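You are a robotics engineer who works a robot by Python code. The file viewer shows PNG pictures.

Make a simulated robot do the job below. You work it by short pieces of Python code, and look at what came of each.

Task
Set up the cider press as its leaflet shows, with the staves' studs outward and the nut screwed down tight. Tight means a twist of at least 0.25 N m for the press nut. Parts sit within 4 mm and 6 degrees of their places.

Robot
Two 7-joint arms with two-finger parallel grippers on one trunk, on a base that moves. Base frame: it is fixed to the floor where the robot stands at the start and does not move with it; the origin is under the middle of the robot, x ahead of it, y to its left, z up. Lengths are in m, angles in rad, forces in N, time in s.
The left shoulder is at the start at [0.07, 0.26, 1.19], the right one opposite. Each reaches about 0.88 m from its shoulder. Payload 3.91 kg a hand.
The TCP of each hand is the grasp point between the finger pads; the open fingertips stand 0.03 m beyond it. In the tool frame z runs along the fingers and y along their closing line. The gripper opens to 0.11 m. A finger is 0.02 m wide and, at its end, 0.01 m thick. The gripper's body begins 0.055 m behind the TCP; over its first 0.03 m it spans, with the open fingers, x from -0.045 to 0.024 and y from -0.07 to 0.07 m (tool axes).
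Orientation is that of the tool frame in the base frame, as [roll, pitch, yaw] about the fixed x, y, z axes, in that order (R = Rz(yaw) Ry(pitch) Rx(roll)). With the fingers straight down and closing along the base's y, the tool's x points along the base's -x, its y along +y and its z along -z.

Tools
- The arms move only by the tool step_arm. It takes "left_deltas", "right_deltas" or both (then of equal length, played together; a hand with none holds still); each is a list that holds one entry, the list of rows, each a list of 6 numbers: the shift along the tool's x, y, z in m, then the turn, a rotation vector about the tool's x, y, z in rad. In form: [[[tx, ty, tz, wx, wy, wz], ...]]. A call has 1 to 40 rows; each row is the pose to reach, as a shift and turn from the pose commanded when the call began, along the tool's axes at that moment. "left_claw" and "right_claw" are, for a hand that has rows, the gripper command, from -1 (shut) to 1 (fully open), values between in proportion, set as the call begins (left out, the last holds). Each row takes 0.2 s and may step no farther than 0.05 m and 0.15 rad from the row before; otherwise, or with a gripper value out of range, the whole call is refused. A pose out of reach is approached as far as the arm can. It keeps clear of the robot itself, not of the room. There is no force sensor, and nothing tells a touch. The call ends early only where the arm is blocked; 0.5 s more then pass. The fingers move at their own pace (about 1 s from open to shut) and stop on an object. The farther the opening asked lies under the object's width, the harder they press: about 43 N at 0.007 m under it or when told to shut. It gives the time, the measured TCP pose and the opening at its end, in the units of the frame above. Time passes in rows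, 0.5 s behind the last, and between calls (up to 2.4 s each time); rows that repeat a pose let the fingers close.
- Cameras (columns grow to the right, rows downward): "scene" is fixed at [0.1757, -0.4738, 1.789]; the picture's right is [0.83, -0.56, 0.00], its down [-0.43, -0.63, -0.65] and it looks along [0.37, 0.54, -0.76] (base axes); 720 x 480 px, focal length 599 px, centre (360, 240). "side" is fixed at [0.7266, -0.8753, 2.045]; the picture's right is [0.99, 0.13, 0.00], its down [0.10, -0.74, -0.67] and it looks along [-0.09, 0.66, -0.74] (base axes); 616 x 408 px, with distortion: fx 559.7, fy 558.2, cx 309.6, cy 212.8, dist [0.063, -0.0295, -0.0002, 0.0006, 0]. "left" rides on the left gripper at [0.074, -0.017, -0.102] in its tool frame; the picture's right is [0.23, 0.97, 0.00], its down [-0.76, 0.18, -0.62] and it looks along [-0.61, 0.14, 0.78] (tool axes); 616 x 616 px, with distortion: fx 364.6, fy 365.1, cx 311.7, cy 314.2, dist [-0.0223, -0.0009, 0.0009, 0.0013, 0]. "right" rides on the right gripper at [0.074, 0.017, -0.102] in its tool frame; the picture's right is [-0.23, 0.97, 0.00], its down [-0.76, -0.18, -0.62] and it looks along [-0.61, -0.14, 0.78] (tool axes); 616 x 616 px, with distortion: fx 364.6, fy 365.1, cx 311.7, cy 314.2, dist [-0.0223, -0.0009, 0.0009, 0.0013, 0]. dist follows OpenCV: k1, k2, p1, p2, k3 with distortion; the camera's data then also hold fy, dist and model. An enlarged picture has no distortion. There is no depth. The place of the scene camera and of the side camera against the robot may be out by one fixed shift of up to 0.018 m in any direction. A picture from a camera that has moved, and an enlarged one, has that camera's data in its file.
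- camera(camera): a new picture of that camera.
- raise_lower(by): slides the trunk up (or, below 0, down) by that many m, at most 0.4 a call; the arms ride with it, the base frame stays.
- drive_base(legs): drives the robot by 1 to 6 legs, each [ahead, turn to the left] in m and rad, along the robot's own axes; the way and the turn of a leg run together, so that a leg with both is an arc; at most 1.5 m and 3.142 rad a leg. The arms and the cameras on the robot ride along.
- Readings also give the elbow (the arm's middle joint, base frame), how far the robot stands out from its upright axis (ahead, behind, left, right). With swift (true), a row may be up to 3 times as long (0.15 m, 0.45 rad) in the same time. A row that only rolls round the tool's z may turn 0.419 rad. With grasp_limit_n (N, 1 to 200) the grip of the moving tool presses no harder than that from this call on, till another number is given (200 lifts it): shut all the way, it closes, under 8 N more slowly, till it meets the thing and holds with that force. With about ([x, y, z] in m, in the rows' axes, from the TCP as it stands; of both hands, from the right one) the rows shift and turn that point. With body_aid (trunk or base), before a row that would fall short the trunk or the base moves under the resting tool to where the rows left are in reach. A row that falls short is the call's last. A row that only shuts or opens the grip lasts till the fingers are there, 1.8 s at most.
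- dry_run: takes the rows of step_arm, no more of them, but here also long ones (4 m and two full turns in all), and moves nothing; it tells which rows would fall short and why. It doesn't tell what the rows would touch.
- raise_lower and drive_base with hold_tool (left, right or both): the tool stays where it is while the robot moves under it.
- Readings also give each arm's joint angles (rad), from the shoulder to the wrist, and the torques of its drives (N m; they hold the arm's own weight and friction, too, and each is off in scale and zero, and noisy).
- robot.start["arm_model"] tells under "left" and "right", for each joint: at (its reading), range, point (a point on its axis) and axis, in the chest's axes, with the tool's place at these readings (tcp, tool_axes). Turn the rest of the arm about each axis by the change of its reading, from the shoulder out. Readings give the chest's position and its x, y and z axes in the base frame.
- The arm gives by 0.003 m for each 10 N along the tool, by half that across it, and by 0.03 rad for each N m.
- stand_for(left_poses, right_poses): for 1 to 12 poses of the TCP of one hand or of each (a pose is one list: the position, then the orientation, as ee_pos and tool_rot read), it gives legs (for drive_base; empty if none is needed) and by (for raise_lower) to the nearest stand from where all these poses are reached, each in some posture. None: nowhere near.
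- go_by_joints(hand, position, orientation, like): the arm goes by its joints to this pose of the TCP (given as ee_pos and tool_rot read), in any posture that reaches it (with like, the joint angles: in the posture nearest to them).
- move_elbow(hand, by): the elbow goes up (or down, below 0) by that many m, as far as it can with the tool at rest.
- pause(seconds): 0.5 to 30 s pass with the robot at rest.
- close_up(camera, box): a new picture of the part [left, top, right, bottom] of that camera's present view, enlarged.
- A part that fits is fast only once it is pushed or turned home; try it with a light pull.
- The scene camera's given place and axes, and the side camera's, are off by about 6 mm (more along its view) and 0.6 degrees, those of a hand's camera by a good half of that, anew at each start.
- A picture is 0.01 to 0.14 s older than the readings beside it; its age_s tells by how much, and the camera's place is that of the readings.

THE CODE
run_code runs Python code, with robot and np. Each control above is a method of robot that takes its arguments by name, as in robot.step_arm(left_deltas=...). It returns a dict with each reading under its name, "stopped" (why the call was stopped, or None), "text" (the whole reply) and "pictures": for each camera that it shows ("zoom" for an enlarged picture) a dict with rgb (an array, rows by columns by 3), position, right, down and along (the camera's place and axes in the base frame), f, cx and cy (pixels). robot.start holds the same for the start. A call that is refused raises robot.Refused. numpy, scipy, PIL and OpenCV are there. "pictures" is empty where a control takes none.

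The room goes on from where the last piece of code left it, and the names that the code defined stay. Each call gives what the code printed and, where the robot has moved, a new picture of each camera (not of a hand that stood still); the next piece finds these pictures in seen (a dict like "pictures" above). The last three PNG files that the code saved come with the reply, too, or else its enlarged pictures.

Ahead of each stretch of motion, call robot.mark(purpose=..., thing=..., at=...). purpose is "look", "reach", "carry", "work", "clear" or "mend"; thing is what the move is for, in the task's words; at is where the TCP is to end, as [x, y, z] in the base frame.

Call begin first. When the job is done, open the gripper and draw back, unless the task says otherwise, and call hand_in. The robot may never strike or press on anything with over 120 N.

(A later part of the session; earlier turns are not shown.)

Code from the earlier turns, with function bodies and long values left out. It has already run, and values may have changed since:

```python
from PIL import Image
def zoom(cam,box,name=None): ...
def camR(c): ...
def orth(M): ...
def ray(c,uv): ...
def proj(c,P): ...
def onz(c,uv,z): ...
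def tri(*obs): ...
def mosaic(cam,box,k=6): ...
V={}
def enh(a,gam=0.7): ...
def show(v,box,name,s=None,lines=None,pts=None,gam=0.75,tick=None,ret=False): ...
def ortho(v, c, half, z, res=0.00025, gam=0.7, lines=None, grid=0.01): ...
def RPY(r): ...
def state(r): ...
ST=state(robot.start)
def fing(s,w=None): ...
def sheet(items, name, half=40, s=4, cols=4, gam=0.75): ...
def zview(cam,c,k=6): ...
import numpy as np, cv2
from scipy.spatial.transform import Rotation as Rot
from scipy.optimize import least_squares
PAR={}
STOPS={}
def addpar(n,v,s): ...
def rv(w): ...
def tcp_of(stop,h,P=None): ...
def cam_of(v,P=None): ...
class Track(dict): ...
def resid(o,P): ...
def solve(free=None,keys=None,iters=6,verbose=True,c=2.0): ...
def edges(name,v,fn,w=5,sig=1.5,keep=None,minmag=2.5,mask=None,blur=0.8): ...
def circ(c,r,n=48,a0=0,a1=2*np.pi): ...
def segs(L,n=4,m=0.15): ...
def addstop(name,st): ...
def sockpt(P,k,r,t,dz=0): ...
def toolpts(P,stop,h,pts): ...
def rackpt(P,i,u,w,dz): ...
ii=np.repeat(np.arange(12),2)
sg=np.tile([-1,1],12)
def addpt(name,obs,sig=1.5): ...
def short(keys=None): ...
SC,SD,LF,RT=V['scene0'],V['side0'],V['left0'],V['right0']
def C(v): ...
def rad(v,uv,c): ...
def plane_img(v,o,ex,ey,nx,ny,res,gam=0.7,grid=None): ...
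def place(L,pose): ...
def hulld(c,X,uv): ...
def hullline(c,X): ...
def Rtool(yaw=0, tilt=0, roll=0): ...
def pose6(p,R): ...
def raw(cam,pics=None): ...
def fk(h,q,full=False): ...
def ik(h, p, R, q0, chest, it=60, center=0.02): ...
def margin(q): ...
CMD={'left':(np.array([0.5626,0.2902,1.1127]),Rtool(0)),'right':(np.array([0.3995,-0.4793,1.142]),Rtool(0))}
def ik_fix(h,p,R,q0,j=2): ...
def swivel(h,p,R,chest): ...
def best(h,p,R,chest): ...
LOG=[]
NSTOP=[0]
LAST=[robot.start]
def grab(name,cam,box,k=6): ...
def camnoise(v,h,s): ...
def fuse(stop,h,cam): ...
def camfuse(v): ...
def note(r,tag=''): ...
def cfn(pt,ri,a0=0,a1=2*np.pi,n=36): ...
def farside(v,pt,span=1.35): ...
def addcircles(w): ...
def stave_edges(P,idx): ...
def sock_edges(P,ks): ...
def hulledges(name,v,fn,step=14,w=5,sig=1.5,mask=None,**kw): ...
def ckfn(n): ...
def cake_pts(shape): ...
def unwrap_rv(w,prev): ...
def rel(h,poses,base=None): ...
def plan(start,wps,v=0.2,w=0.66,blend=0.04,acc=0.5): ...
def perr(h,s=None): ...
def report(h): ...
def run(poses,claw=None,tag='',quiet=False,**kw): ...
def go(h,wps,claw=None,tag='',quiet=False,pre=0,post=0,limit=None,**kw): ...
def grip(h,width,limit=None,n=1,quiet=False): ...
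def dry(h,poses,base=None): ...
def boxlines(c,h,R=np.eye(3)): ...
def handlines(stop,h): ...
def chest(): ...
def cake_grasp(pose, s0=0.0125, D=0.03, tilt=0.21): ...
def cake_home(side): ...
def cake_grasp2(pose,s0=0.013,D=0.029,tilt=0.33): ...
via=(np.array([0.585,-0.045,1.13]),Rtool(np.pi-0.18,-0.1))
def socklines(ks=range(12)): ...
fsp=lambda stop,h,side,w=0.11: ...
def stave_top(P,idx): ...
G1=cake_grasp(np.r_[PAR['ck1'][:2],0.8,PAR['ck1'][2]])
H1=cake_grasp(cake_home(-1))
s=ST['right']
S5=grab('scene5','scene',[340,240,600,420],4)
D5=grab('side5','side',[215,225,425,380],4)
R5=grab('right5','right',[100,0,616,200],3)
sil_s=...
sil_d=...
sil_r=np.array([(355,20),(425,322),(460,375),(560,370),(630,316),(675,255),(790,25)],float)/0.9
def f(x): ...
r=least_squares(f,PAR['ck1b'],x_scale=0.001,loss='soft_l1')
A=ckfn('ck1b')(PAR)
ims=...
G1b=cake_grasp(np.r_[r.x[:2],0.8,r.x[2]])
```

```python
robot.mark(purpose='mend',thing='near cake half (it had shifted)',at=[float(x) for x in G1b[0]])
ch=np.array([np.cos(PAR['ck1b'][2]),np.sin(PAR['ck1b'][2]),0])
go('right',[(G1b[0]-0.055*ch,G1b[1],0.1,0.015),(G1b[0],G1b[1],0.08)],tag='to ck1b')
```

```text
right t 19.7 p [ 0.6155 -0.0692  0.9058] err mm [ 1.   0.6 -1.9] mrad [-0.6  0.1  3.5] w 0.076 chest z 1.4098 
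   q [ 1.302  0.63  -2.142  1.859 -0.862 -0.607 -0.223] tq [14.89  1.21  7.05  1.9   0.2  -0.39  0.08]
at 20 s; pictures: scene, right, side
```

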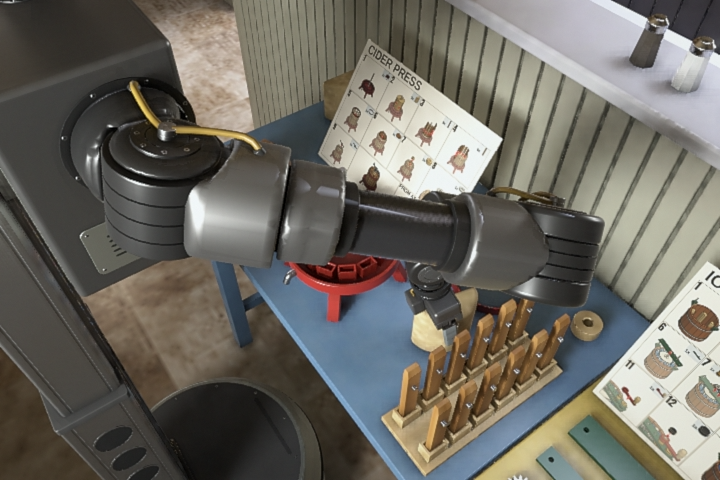

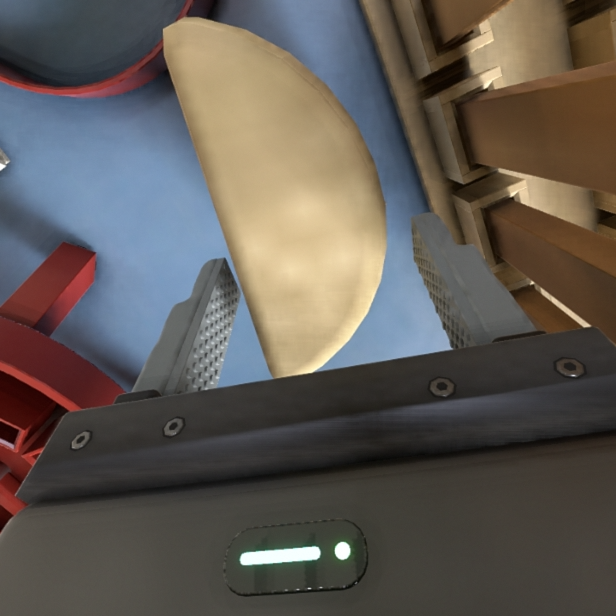

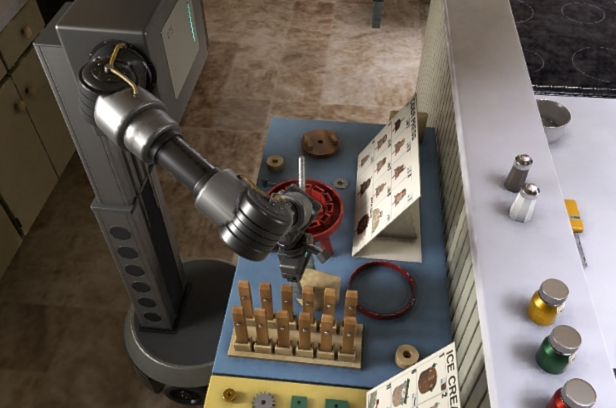

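```python
def snap(name,cam):
    r=robot.camera(camera=cam); v=raw(cam,r['pictures']); v['stop']=NSTOP[0]; v['st']=ST; V[name]=v
    if cam in ('left','right'): camfuse(v)
    return v
R6=grab('right6','right',[100,0,460,390],3)
show(C(R6),[0,0,R6['rgb'].shape[1],R6['rgb'].shape[0]],'m1.png',s=0.9,lines=[hullline(C(R6),ckfn('ck1b')(PAR))],gam=1)
s=ST['right']; print((s['p_read']-CMD['right'][0])*1000,(s['p_cam']-CMD['right'][0])*1000)
robot.mark(purpose='reach',thing='near cake half',at=[float(x) for x in G1b[0]])
grip('right',0.0)
```

```text
[ 0.9957  0.5505 -1.8738] [-0.2537 -0.7635 -1.5293]
right t 20.7 p [ 0.6155 -0.0688  0.9058] err mm [ 1.   1.  -1.9] mrad [ 1.5 -0.3  4. ] w 0.0529 chest z 1.4098 
   q [ 1.3    0.632 -2.14   1.859 -0.859 -0.607 -0.225] tq [15.15  2.59  5.97  1.29 -0.47 -0.26  0.13]
at 21 s; pictures: scene, right, side, m1.png
```

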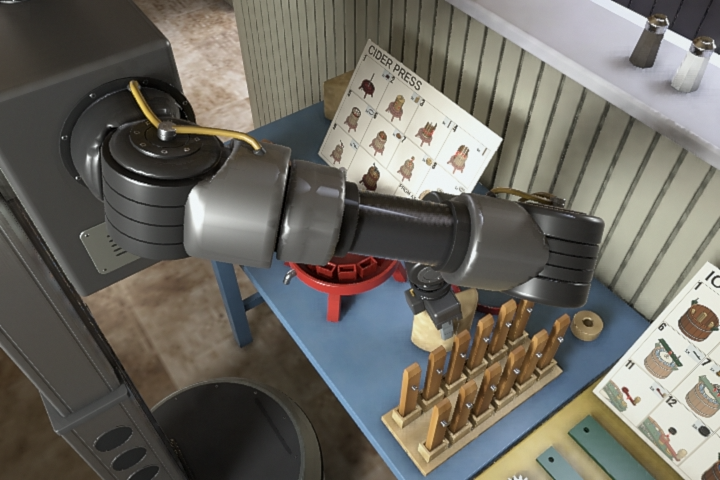

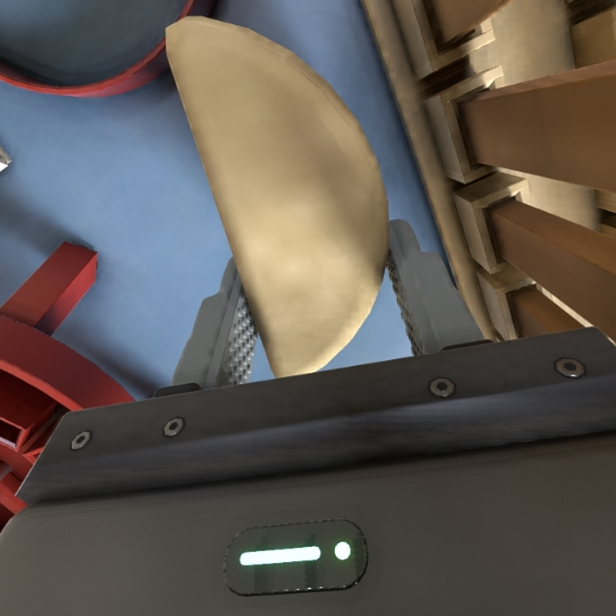

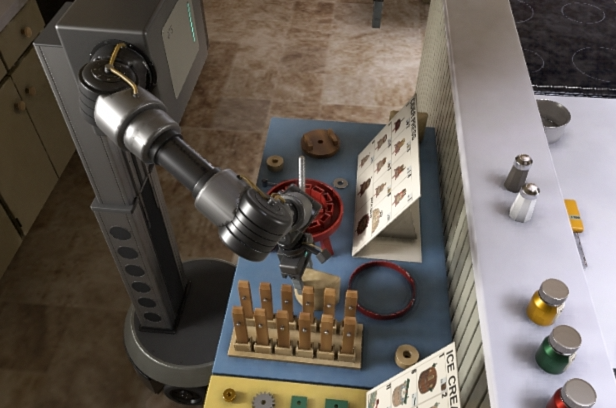

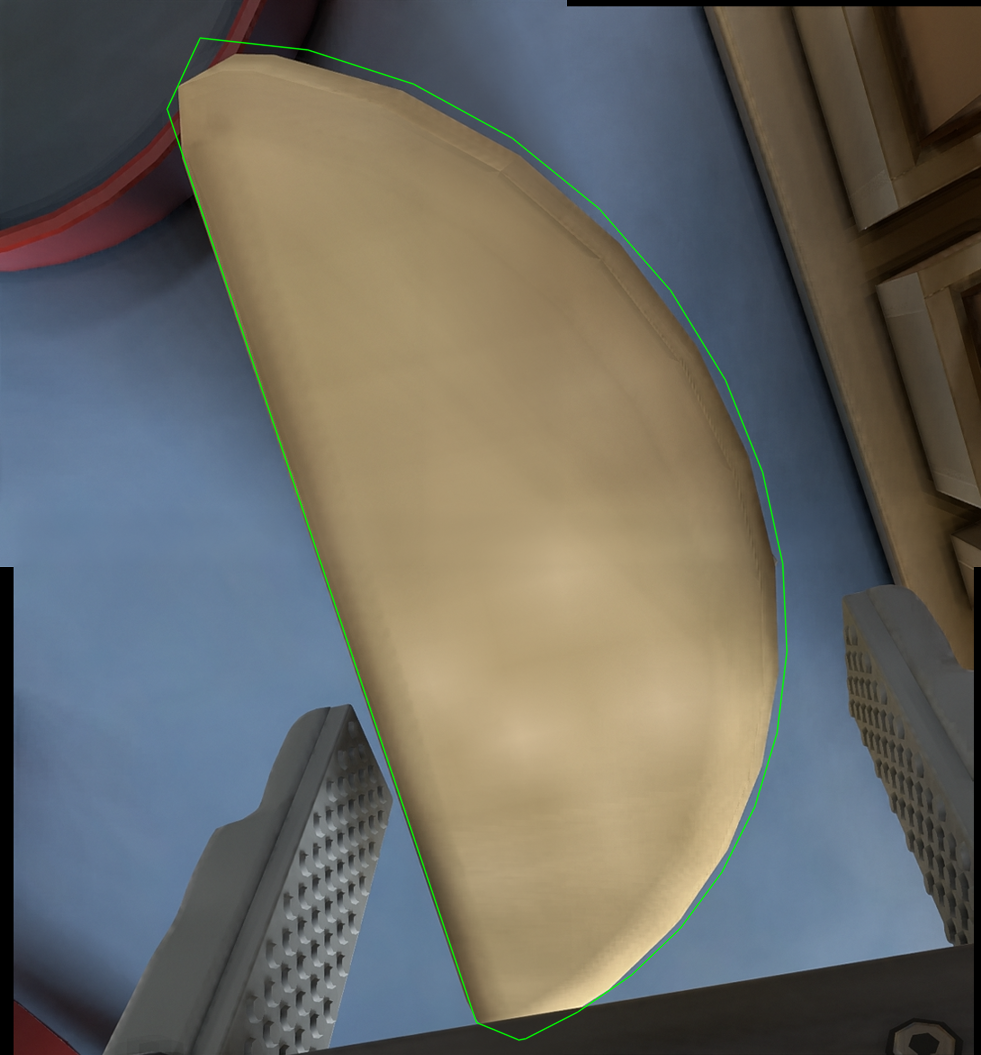

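```python
robot.mark(purpose='carry',thing='near cake half',at=[float(x) for x in H1[0]])
wp=[(G1b[0]+[0,0.003,0.07],G1b[1],0.15,0.04),(np.array([0.575,-0.01,H1[0][2]+0.052]),Rtool(np.pi-0.08,-0.21),0.18,0.05),(H1[0]+[-0.002,-0.06,0.046],H1[1],0.18,0.03),(H1[0]+[-0.001,-0.003,0.04],H1[1],0.08)]
dry('right',wp)
go('right',wp,tag='ck1 above')
R7=grab('right7','right',[60,0,500,390],3); D7=grab('side7','side',[245,150,350,270]); S7=grab('scene7','scene',[280,190,420,330])
```

```text
every row is in reach
right t 23.7 p [0.5473 0.1325 1.025 ] err mm [-1.1  1.3  0.6] mrad [-1.6  3.   0.2] w 0.0529 chest z 1.4094 
   q [ 1.559  0.016 -2.093  2.155 -1.243 -0.469  0.548] tq [16.91 -0.19  8.86  1.28 -0.37 -0.72  0.07]
at 24 s; pictures: scene, right, side, 211_zoom.png, 212_zoom.png, 213_zoom.png
```

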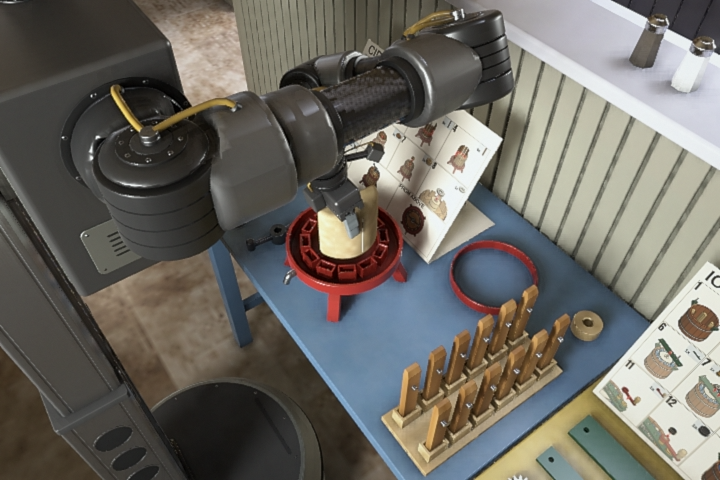

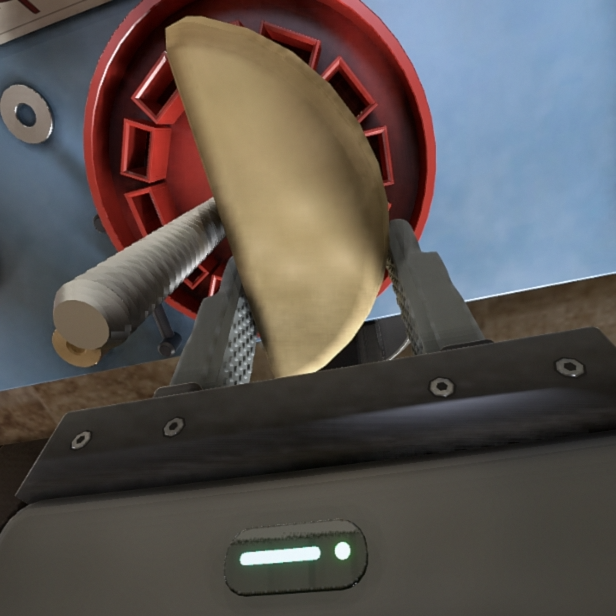

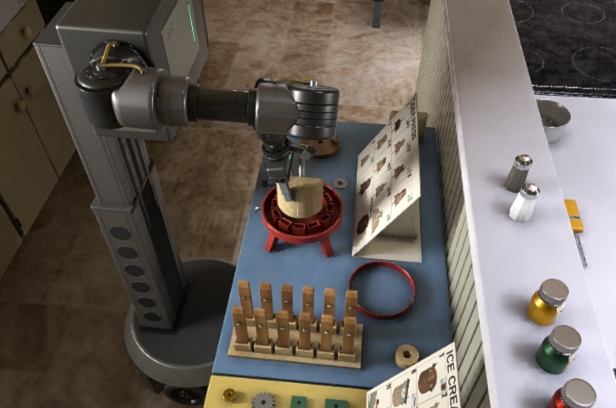

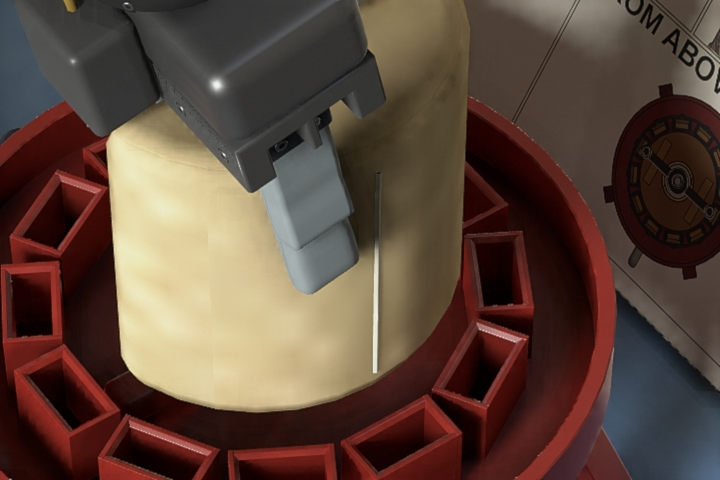

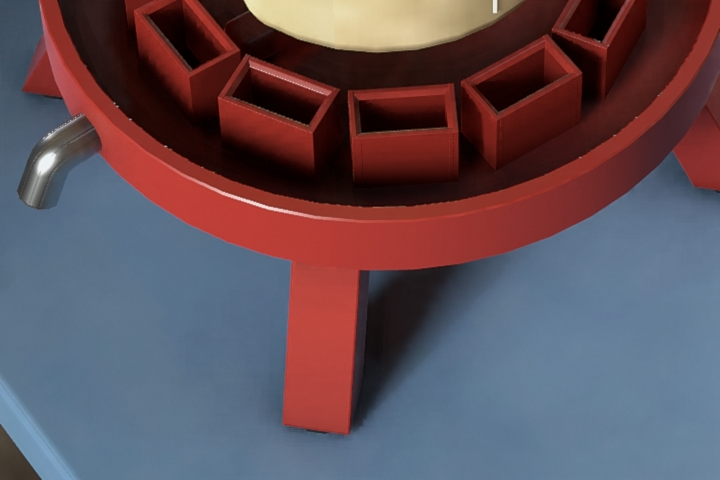

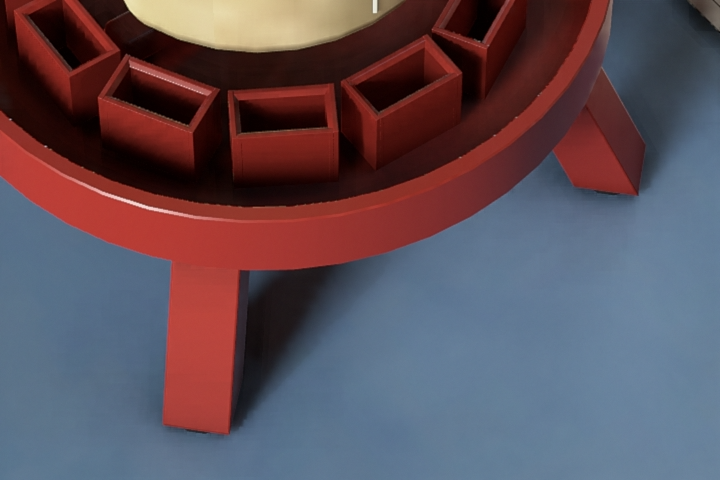

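```python
pose=cake_home(-1)+[0,0,0.04,0]
A=place(cake_pts(PAR['cake']),pose); ln=place(np.array([[0,-0.0545,0.010],[0,-0.0545,0.102]]),pose)
ims=[show(C(v),[0,0,v['rgb'].shape[1],v['rgb'].shape[0]],'',s=s,lines=[hullline(C(v),A),ln]+socklines([6,7,8,9,10,11,0]),gam=0.9,ret=True) for v,s in ((S7,1.4),(D7,1.5))]
ims[0].save('m1.png'); ims[1].save('m2.png')
show(C(R7),[0,0,R7['rgb'].shape[1],R7['rgb'].shape[0]],'m3.png',s=0.9,lines=[hullline(C(R7),A),circ(PAR['pt','spin'],0.0055)[0]]+socklines([1,2,3,10,11,0]),gam=0.9)
```

```text
at 24 s; pictures: m1.png, m2.png, m3.png
```

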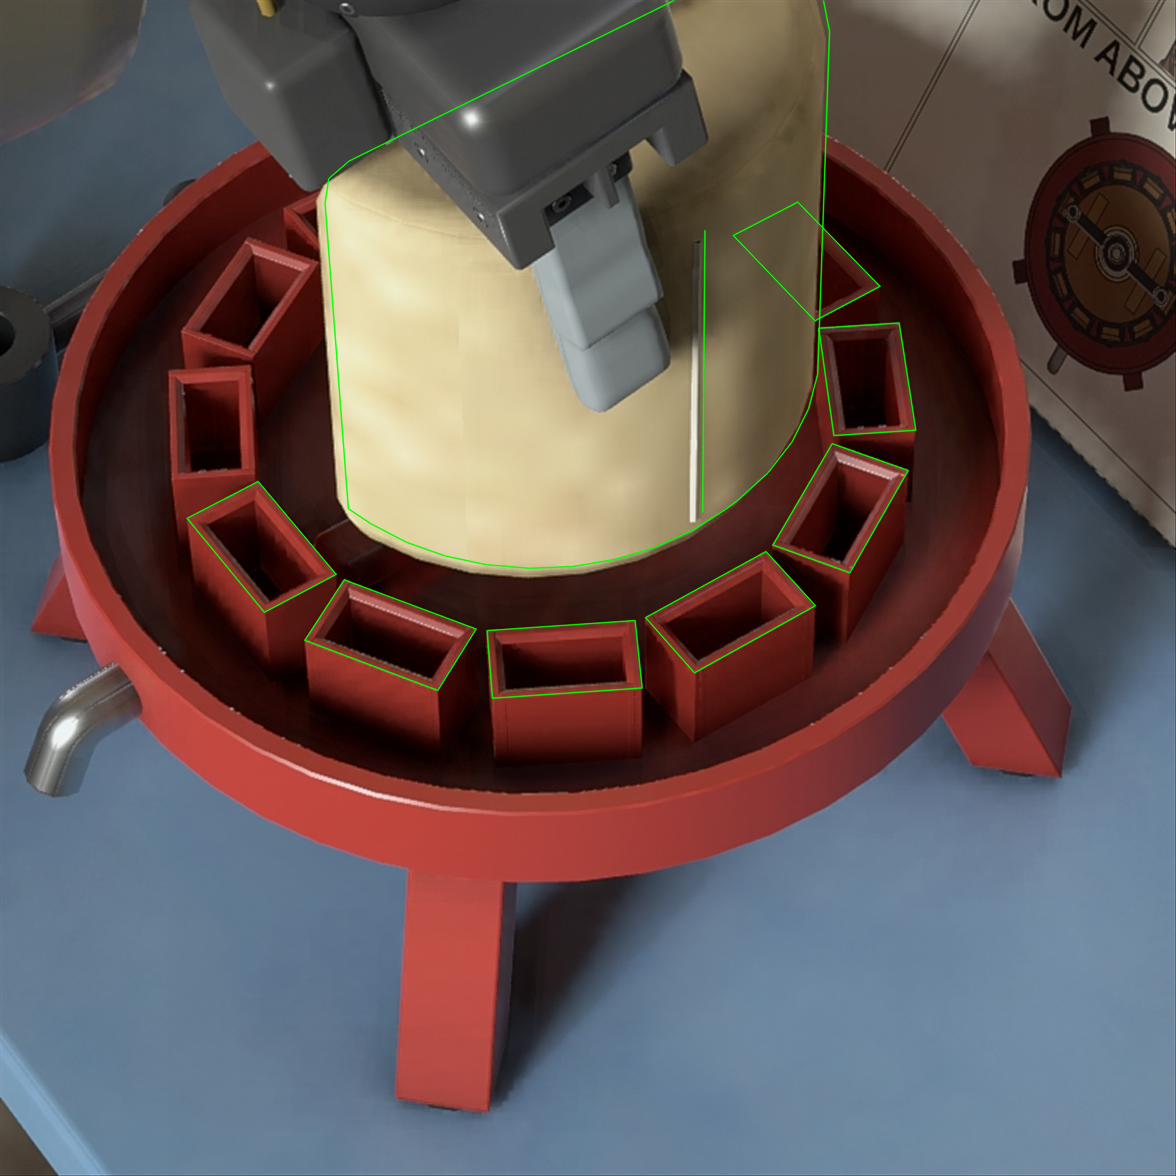

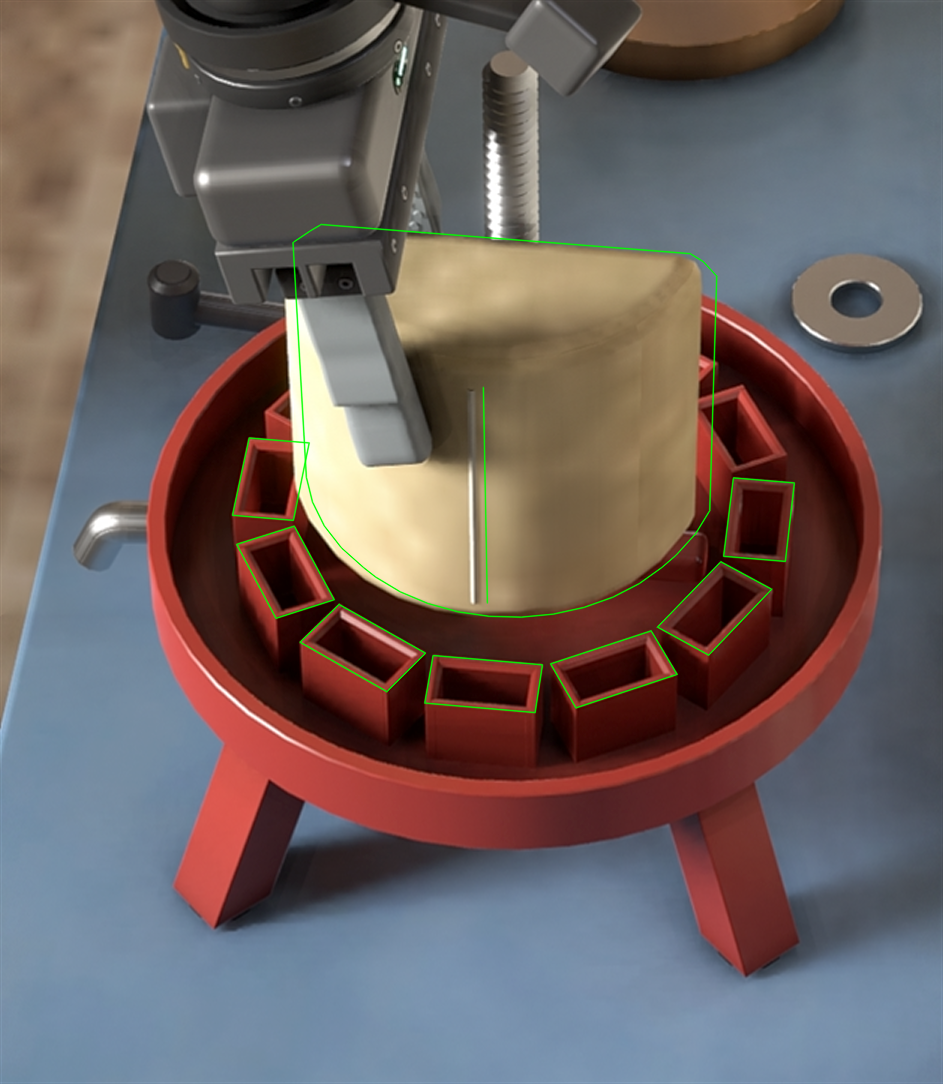

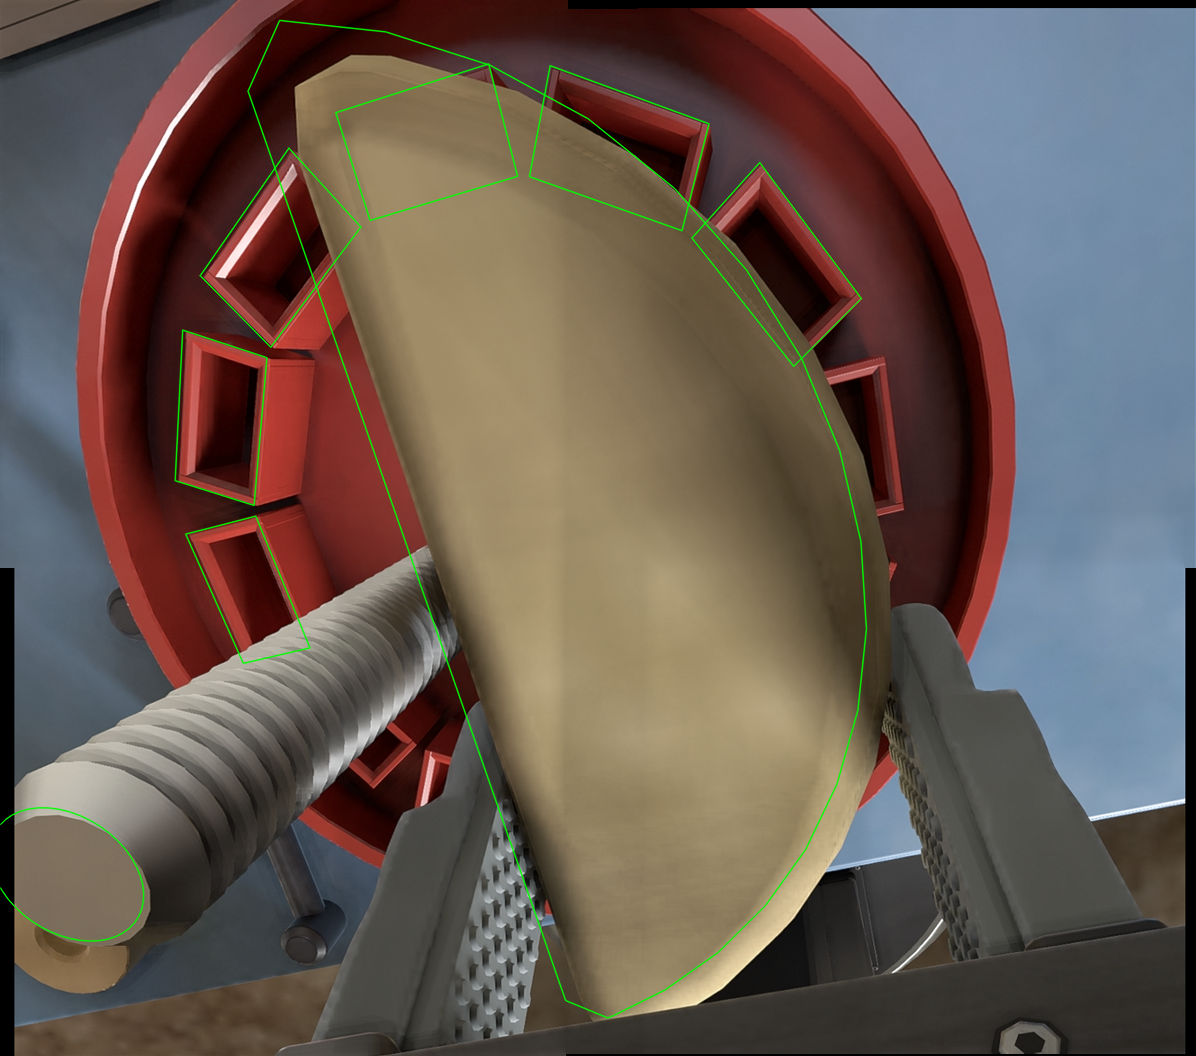

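```python
t_,e1=tri((C(S7),(697/1.4,242/1.4)),(C(D7),(471/1.5,390/1.5))); b_,e2=tri((C(S7),(693/1.4,521/1.4)),(C(D7),(473/1.5,603/1.5)))
print(t_,b_,e1,e2,ln)
t0=tri((C(SC),(1150+313,1300+320)),(C(SD),(424,880+132)))[0]; print('line top on the table',t0, place(np.array([[0,-0.0545,0.102]]),np.r_[PAR['ck1'][:2],0.8,PAR['ck1'][2]]))
s=ST['right']; print((s['p_read']-CMD['right'][0])*1000,(s['p_cam']-CMD['right'][0])*1000)
```

```text
[0.5753 0.1047 1.0187] [0.5746 0.1045 0.9282] [0.1, 0.1] [0.0, 0.0] [[0.5785 0.1065 0.9267]
 [0.5785 0.1065 1.0187]]
line top on the table [ 0.5558 -0.0655  0.9019] [[ 0.5564 -0.066   0.902 ]]
[-1.1429  1.315   0.6262] [-1.8601 -0.6766 -1.8398]
at 24 s; pictures: none, as the robot has not moved
```

```python
T=CMD['right'][0]+[0.0029,0.0021,-0.042]; R=CMD['right'][1]
go('right',[(T+[0,0,0.03],R,0.06,0.005),(T,R,0.05)],tag='ck1 down')
D8=grab('side8','side',[250,175,353,243]); S8=grab('scene8','scene',[290,200,410,280]); R8=snap('right8','right')
A=place(cake_pts(PAR['cake']),cake_home(-1)); ln=place(np.array([[0,-0.054,0.010],[0,-0.054,0.102]]),cake_home(-1))
ims=[show(C(v),[0,0,v['rgb'].shape[1],v['rgb'].shape[0]],'',s=s,lines=[hullline(C(v),A),ln],gam=0.9,ret=True) for v,s in ((S8,1.5),(D8,1.7))]
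ims[0].save('m1.png'); ims[1].save('m2.png'); report('right')
```

```text
STOPPED stopped in row 5 (right hand): the arm was blocked; the commanded pose is now the measured one
clock: 25.3
left_ee_pos: [0.7325, 0.4982, 1.3309]
left_tool_rot: [3.141, -0.003, -3.124]
left_width: 0.1101
left_joint angles: [2.187, 0.517, -2.042, 1.518, -1.468, 0.534, 2.473]
left_joint torques: [21.18, -2.31, 6.17, -3.15, -0.18, -0.13, 0.01]
left_elbow: [0.5232, 0.6272, 1.5943]
right_ee_pos: [0.5523, 0.1347, 1.0095]
right_tool_rot: [3.111, -0.239, 0.02]
right_width: 0.0529
right_joint angles: [1.52, -0.024, -2.114, 2.105, -1.278, -0.503, 0.567]
right_joint torques: [14.96, -0.11, 5.52, -0.08, -0.88, -0.67, 0.08]
right_elbow: [0.6231, -0.0191, 1.3739]
right joints allow a turn about the tool's z of: [2.443, -3.665]
trunk travel left (down, up): [-0.92, 0.02]
robot x, y, heading: [0.1732, 0.1989, 0.019]
stands out: [0.618, 0.284, 0.505, 0.327]
chest position: [0.1767, 0.1981, 1.4088]
chest axes: [[0.9998, 0.018, -0.0013], [-0.018, 0.9998, 0.0001], [0.0013, -0.0001, 1.0]]
stopped in row 5 (right hand): the arm was blocked; the commanded pose is now the measured one
Traceback (most recent call last):
  File "code51", line 3, in <module>
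    go('right',[(T+[0,0,0.03],R,0.06,0.005),(T,R,0.05)],tag='ck1 down')
    ~~^^^^^^^^^^^^^^^^^^^^^^^^^^^^^^^^^^^^^^^^^^^^^^^^^^^^^^^^^^^^^^^^^
RuntimeError: stopped
at 25 s; pictures: scene, right, side
```

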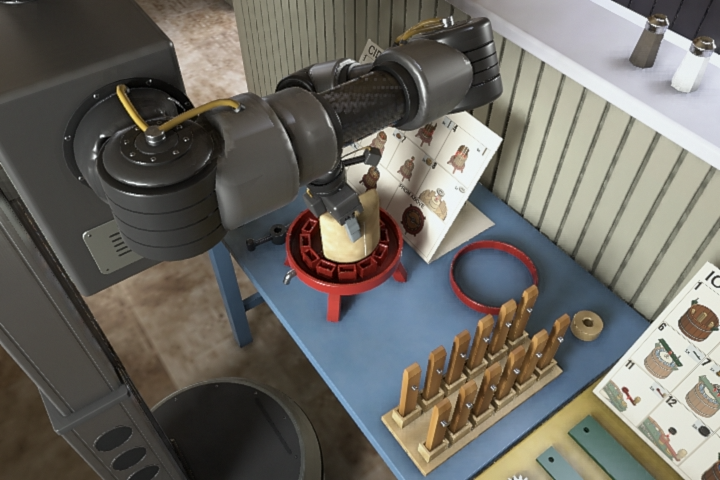

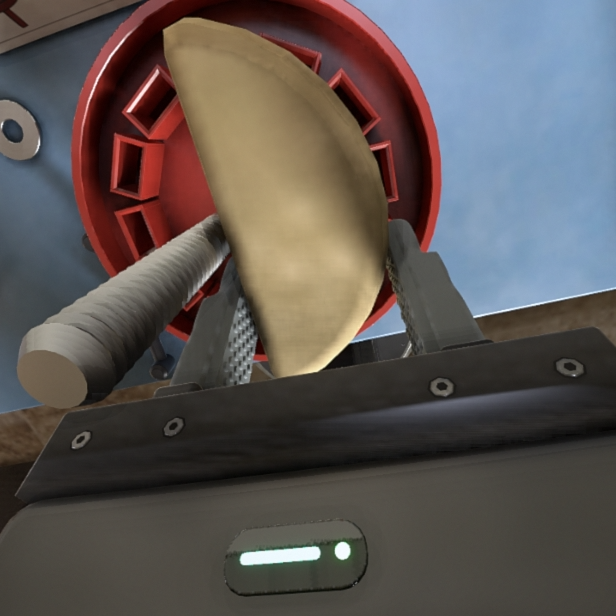

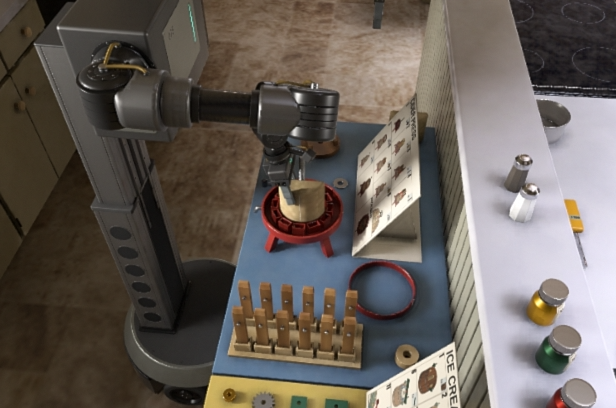

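```python
D8=grab('side8','side',[250,175,353,243]); S8=grab('scene8','scene',[290,200,410,280]); R8=grab('right8','right',[0,0,460,420],3)
pose=cake_home(-1)+[0,0,0.026,0]
A=place(cake_pts(PAR['cake']),pose); ln=place(np.array([[0,-0.054,0.010],[0,-0.054,0.102]]),pose)
ims=[show(C(v),[0,0,v['rgb'].shape[1],v['rgb'].shape[0]],'',s=s,lines=[ln]+socklines([6,11]),gam=0.7,ret=True) for v,s in ((S8,1.8),(D8,2))]
ims[0].save('m1.png'); ims[1].save('m2.png')
show(C(R8),[0,0,R8['rgb'].shape[1],R8['rgb'].shape[0]],'m3.png',s=0.9,lines=[circ(PAR['pt','spin'],0.0055)[0]]+socklines([1,2,3,10,11]),gam=0.9)
s=ST['right']; print(s['p_read'],s['p_cam'],Rot.from_matrix(s['R']@H1[1].T).as_rotvec())
```

```text
[0.5523 0.1347 1.0095] [0.5515 0.1347 1.0078] [-0.0293 -0.0284 -0.0037]
at 25 s; pictures: m1.png, m2.png, m3.png
```

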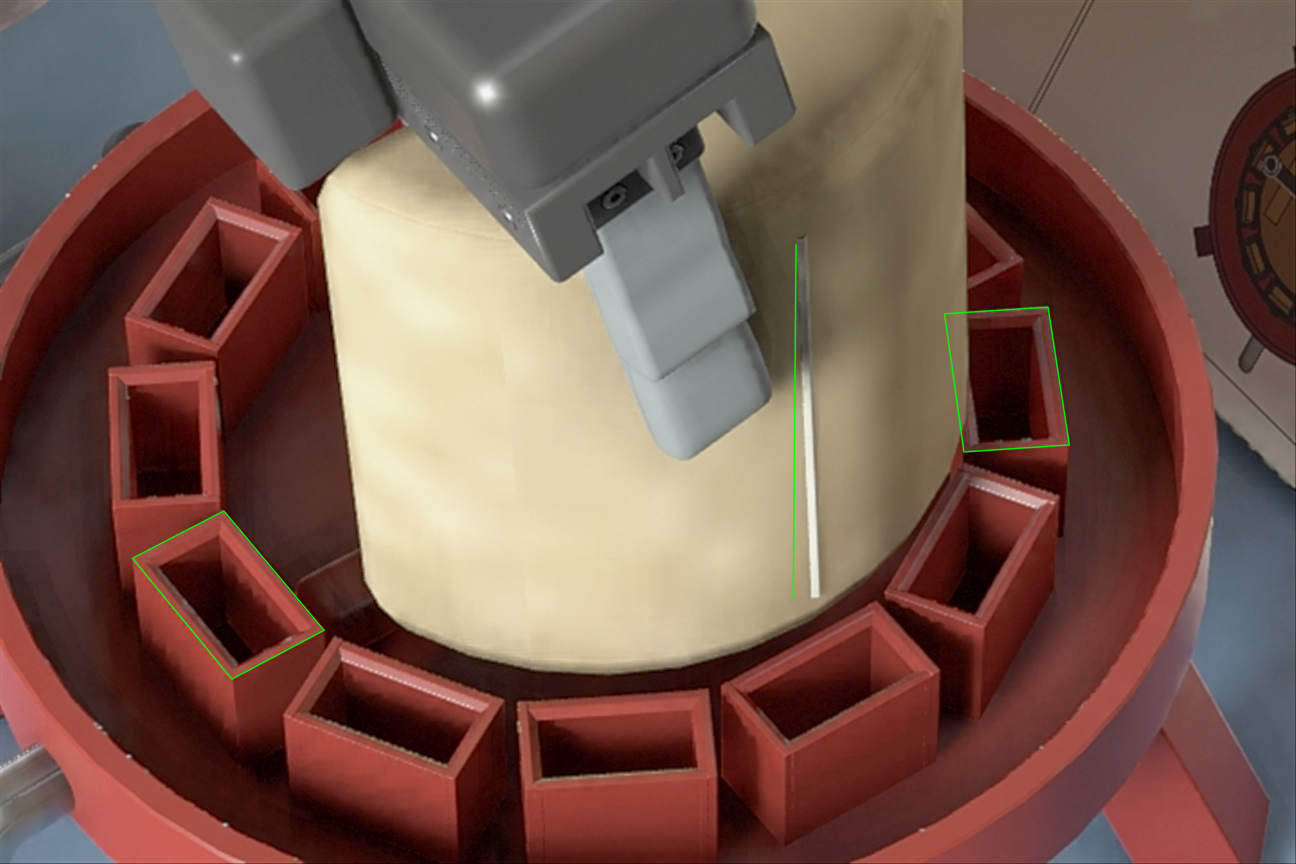

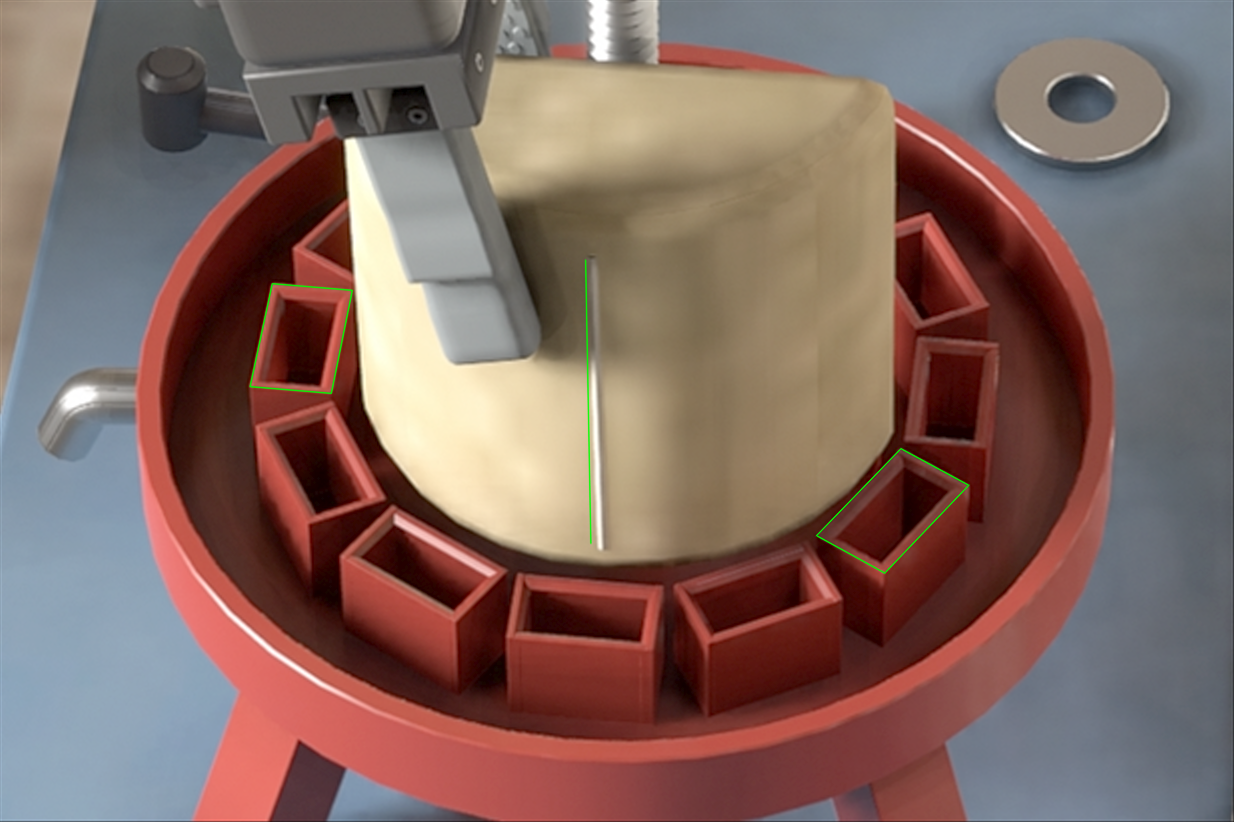

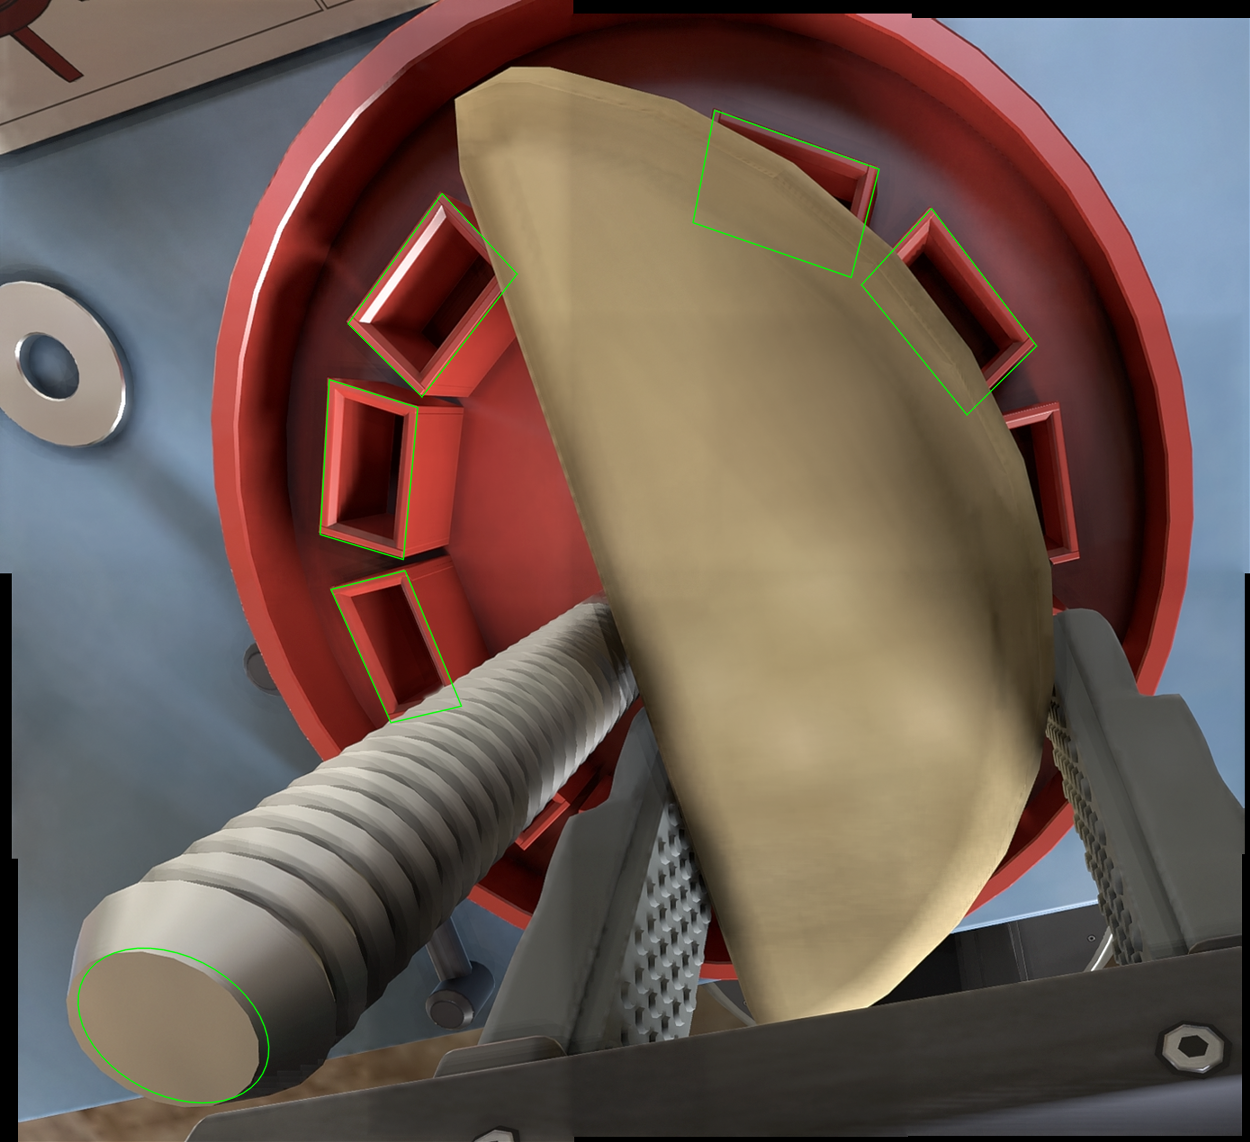

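```python
t2,e1=tri((C(S8),(802/1.8,237/1.8)),(C(D8),(592/2,257/2))); b2,e2=tri((C(S8),(816/1.8,597/1.8)),(C(D8),(601/2,549/2)))
print(t2,b2,e1,e2,'\n',ln)
for stop,pts in ((V['right7']['stop'],(t_,b_)),(NSTOP[0],(t2,b2))):
    p,R=tcp_of(stop,'right'); print(stop,[R.T@(x-p) for x in pts])
p,R=tcp_of(NSTOP[0],'right')
# cake pose in the tool frame, from the grasp
pg,Rg=tcp_of(V['right6']['stop']+1,'right'); Lc=(ckfn('ck1b')(PAR).reshape(-1,3)-pg)@Rg
W=(Lc@R.T+p).reshape(4,-1,3); b=PAR['base']
for ring in (0,1):
    d=W[ring][:,:2]-b[:2]; a=np.arctan2(d[:,1],d[:,0])-b[3]; k=np.round(a/(np.pi/6)); print(ring,np.round(1000*np.linalg.norm(d,axis=1)*np.cos(a-k*np.pi/6),1),np.round(W[ring][:,2],4))
```

```text
[0.5799 0.1073 1.0053] [0.5813 0.1041 0.9144] [0.0, 0.0] [0.0, 0.0] 
 [[0.5785 0.107  0.9127]
 [0.5785 0.107  1.0047]]
8 [array([0.0262, 0.0273, 0.0107]), array([0.007 , 0.0275, 0.0991])]
9 [array([0.0259, 0.0276, 0.0106]), array([0.0058, 0.0282, 0.0993])]
0 [50.9 57.2 58.7 58.6 60.1 62.  62.4 62.3 64.6 65.5 64.8 65.8 67.1 66.9 65.1 66.9 67.1 65.8 59.5] [0.9026 0.9026 0.903  0.9034 0.9038 0.9042 0.9046 0.905  0.9053 0.9056 0.9058 0.906  0.9061 0.9062 0.9062 0.9062 0.9061 0.9059 0.9056]
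1 [52.8 59.3 61.5 61.9 62.3 64.8 65.5 64.8 67.5 68.4 67.6 68.9 70.1 69.5 68.5 70.  69.7 67.7 62. ] [0.9078 0.9078 0.9082 0.9087 0.9091 0.9095 0.91   0.9104 0.9107 0.9111 0.9113 0.9115 0.9117 0.9117 0.9117 0.9117 0.9115 0.9113 0.911 ]
at 25 s; pictures: none, as the robot has not moved
```

```python
def sock_sel(P,sel):
    L=[]
    for k,es in sel.items():
        c=sockpt(P,[k]*4,[-1,1,1,-1],[-1,-1,1,1]); L+=[[c[i],c[(i+1)%4]] for i in es]   # 0: t- side, 1: outer, 2: t+ side, 3: inner
    return segs(L,4,0.2)
addpar('spr',[0.0052],0.001)
for v,n,sel in ((R7,'right7',{1:[1,2],2:[0,1,2,3],3:[0,1],10:[0,1],11:[1]}),(R8,'right8',{1:[1,2],2:[0,1,2,3],3:[0,1],10:[0,1],11:[1]})):
    for w in (6,4):
        edges(('e','sock',n),v,lambda P,sel=sel: sock_sel(P,sel),w=w)
        edges(('e','spin',n),v,lambda P: circ(P['pt','spin'],P['spr'][0],24),w=2*w+2,sig=3)
        solve(free=[('tcp',v['stop'],'right'),'spr'],iters=3,verbose=(w==4))
SIG=solve(iters=3,verbose=False)
def cmp(stop,h):
    s=STOPS[stop][h]; p,R=tcp_of(stop,h); L=[l for l in LOG if l['stop']==stop]
    f=lambda A: np.round(1000*Rot.from_matrix(A@R.T).as_rotvec(),1)
    print(stop,h,'read',np.round(1000*(s['p_read']-p),1),f(s['R_read']),'cam',np.round(1000*(s['p_cam']-p),1),f(s['R_cam']),'cmd',(np.round(1000*(L[0]['cmd'][h][0]-p),1),f(L[0]['cmd'][h][1])) if L else '')
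for st,h in ((0,'left'),(0,'right'),(2,'right'),(4,'right'),(8,'right'),(9,'right')): cmp(st,h)
short([('cam','right'),'base','spr',('pt','spin')])
```

```text
{('e', 'sock', 'right7'): (43, 1.03), ('e', 'spin', 'right7'): (19, 0.98)}
{('e', 'spin', 'right7'): (19, 1.23), ('e', 'sock', 'right8'): (43, 1.08), ('e', 'spin', 'right8'): (24, 1.01)}
0 left read [ 0.5  0.1 -0.1] [ 0.6 -0.1  0.5] cam [ 0.2 -0.4 -1. ] [ 0.1 -1.  -0.1] cmd 
0 right read [-0.2  1.2 -0.1] [ 0.8 -0.6  0.7] cam [ 0.1 -0.1  0.9] [1.3 0.1 0.3] cmd 
2 right read [ 0.3 -0.3  0.2] [1.6 0.9 1.2] cam [ 0.1 -0.   0.1] [-0.7 -0.  -1.2] cmd (array([-182.4, -204.1, -170. ]), array([  0.1,  -0.1, -19.3]))
4 right read [0.2 1.  0.4] [0.9 0.3 0.9] cam [-0.8 -1.8  0.6] [ 1.6 -0.4 -1.4] cmd (array([-0.3,  0.3,  0.3]), array([-2.3, -3.2, -2.4]))
8 right read [-0.   0.8  0.6] [-1.4 -0.7 -0.2] cam [-0.7 -1.2 -1.8] [0.7 0.3 0.5] cmd (array([ 1.1, -0.5,  0. ]), array([ 0.2, -3.7, -0.3]))
9 right read [0.8 0.3 0.9] [-0.2 -1.2 -0.5] cam [-0.1  0.2 -0.8] [-0.2  1.1  0.6] cmd (array([ -0.2,  -1.1, -26.2]), array([29. , 28.3,  3.7]))
('cam', 'right') [ 0.0014 -0.0019 -0.0021  0.0011  0.001   0.0062] [0.0002 0.0001 0.0005 0.0005 0.0006 0.0006]
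base [0.5774 0.1716 0.9025 0.0176] [0.0002 0.0002 0.0005 0.0006]
spr [0.0055] [0.]
('pt', 'spin') [0.5772 0.1721 1.0827] [0.0002 0.0002 0.0005]
at 25 s; pictures: none, as the robot has not moved
```

```python
CMD['right']=tcp_of(NSTOP[0],'right'); print(CMD['right'][0])
RH=Rtool(np.pi+PAR['base'][3],-0.212)
T=np.array([0.5498,0.1351,0.9825])
robot.mark(purpose='mend',thing='near cake half (caught on a socket rim)',at=[float(x) for x in T])
go('right',[(T+[0,0,0.031],RH,0.02,0.001),(T+[0,0,0.018],RH,0.02)],tag='ck1 enter',w=0.1)
```

```text
[0.5515 0.1344 1.0086]
right t 26.8 p [0.5481 0.1359 0.9982] err mm [-1.7  0.8 -2.3] mrad [-2.6  2.  -7.1] w 0.0528 chest z 1.4083 
   q [ 1.489  0.014 -2.108  2.08  -1.232 -0.513  0.492] tq [16.76 -1.33  8.95  1.65 -0.45 -0.68  0.12]
at 27 s; pictures: scene, right, side
```

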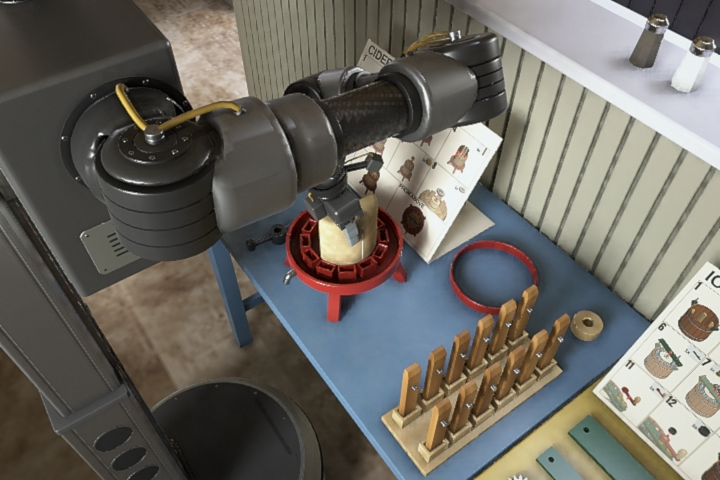

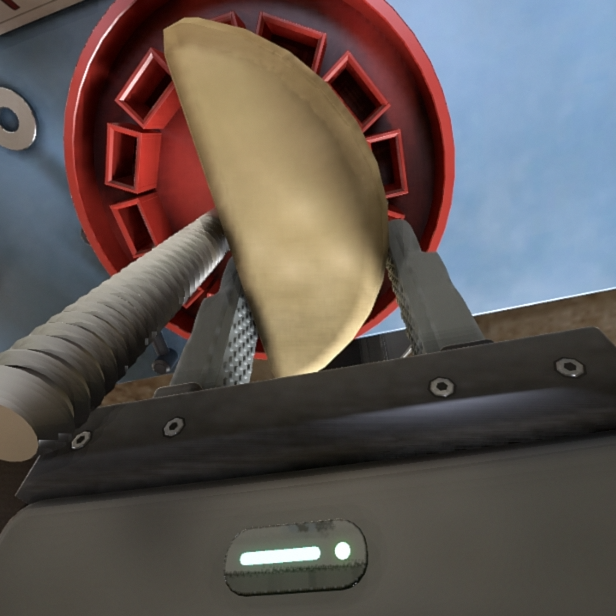

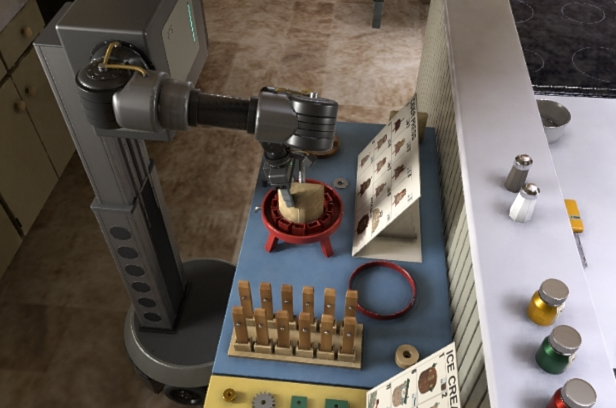

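```python
def pnp(name,h,sel,box=(60,0,440,270),k=3,ws=(7,4)):
    v=grab(name,h,list(box),k)
    for w in ws:
        edges(('e','sock',name),v,lambda P,sel=sel: sock_sel(P,sel),w=w)
        solve(free=[('tcp',v['stop'],h)],iters=3,verbose=(w==ws[-1]))
    cmp(v['stop'],h); return v
v=pnp('right10','right',{1:[1,2],2:[0,1,2,3],3:[0,1],10:[0,1,2],11:[0,1,2],9:[1,2]})
p,R=tcp_of(NSTOP[0],'right'); print(p,[p+R@x for x in ([0.026,0.0274,0.0107],[0.0064,0.0278,0.0992])])
show(C(v),[0,0,v['rgb'].shape[1],v['rgb'].shape[0]],'m1.png',s=0.9,lines=socklines([1,2,3,9,10,11]),gam=0.9)
```

```text
{('e', 'sock', 'right10'): (62, 0.45)}
10 right read [-1.6  0.3 -0.1] [-1.3  0.3 -0. ] cam [ 0.2 -0.4 -0. ] [ 1.6  0.3 -1. ] cmd (array([ 0.1, -0.5,  2.2]), array([ 1.2, -1.7,  7.1]))
[0.5497 0.1356 0.9983] [array([0.5777, 0.1084, 0.9932]), array([0.577 , 0.1079, 0.9026])]
at 27 s; pictures: m1.png
```

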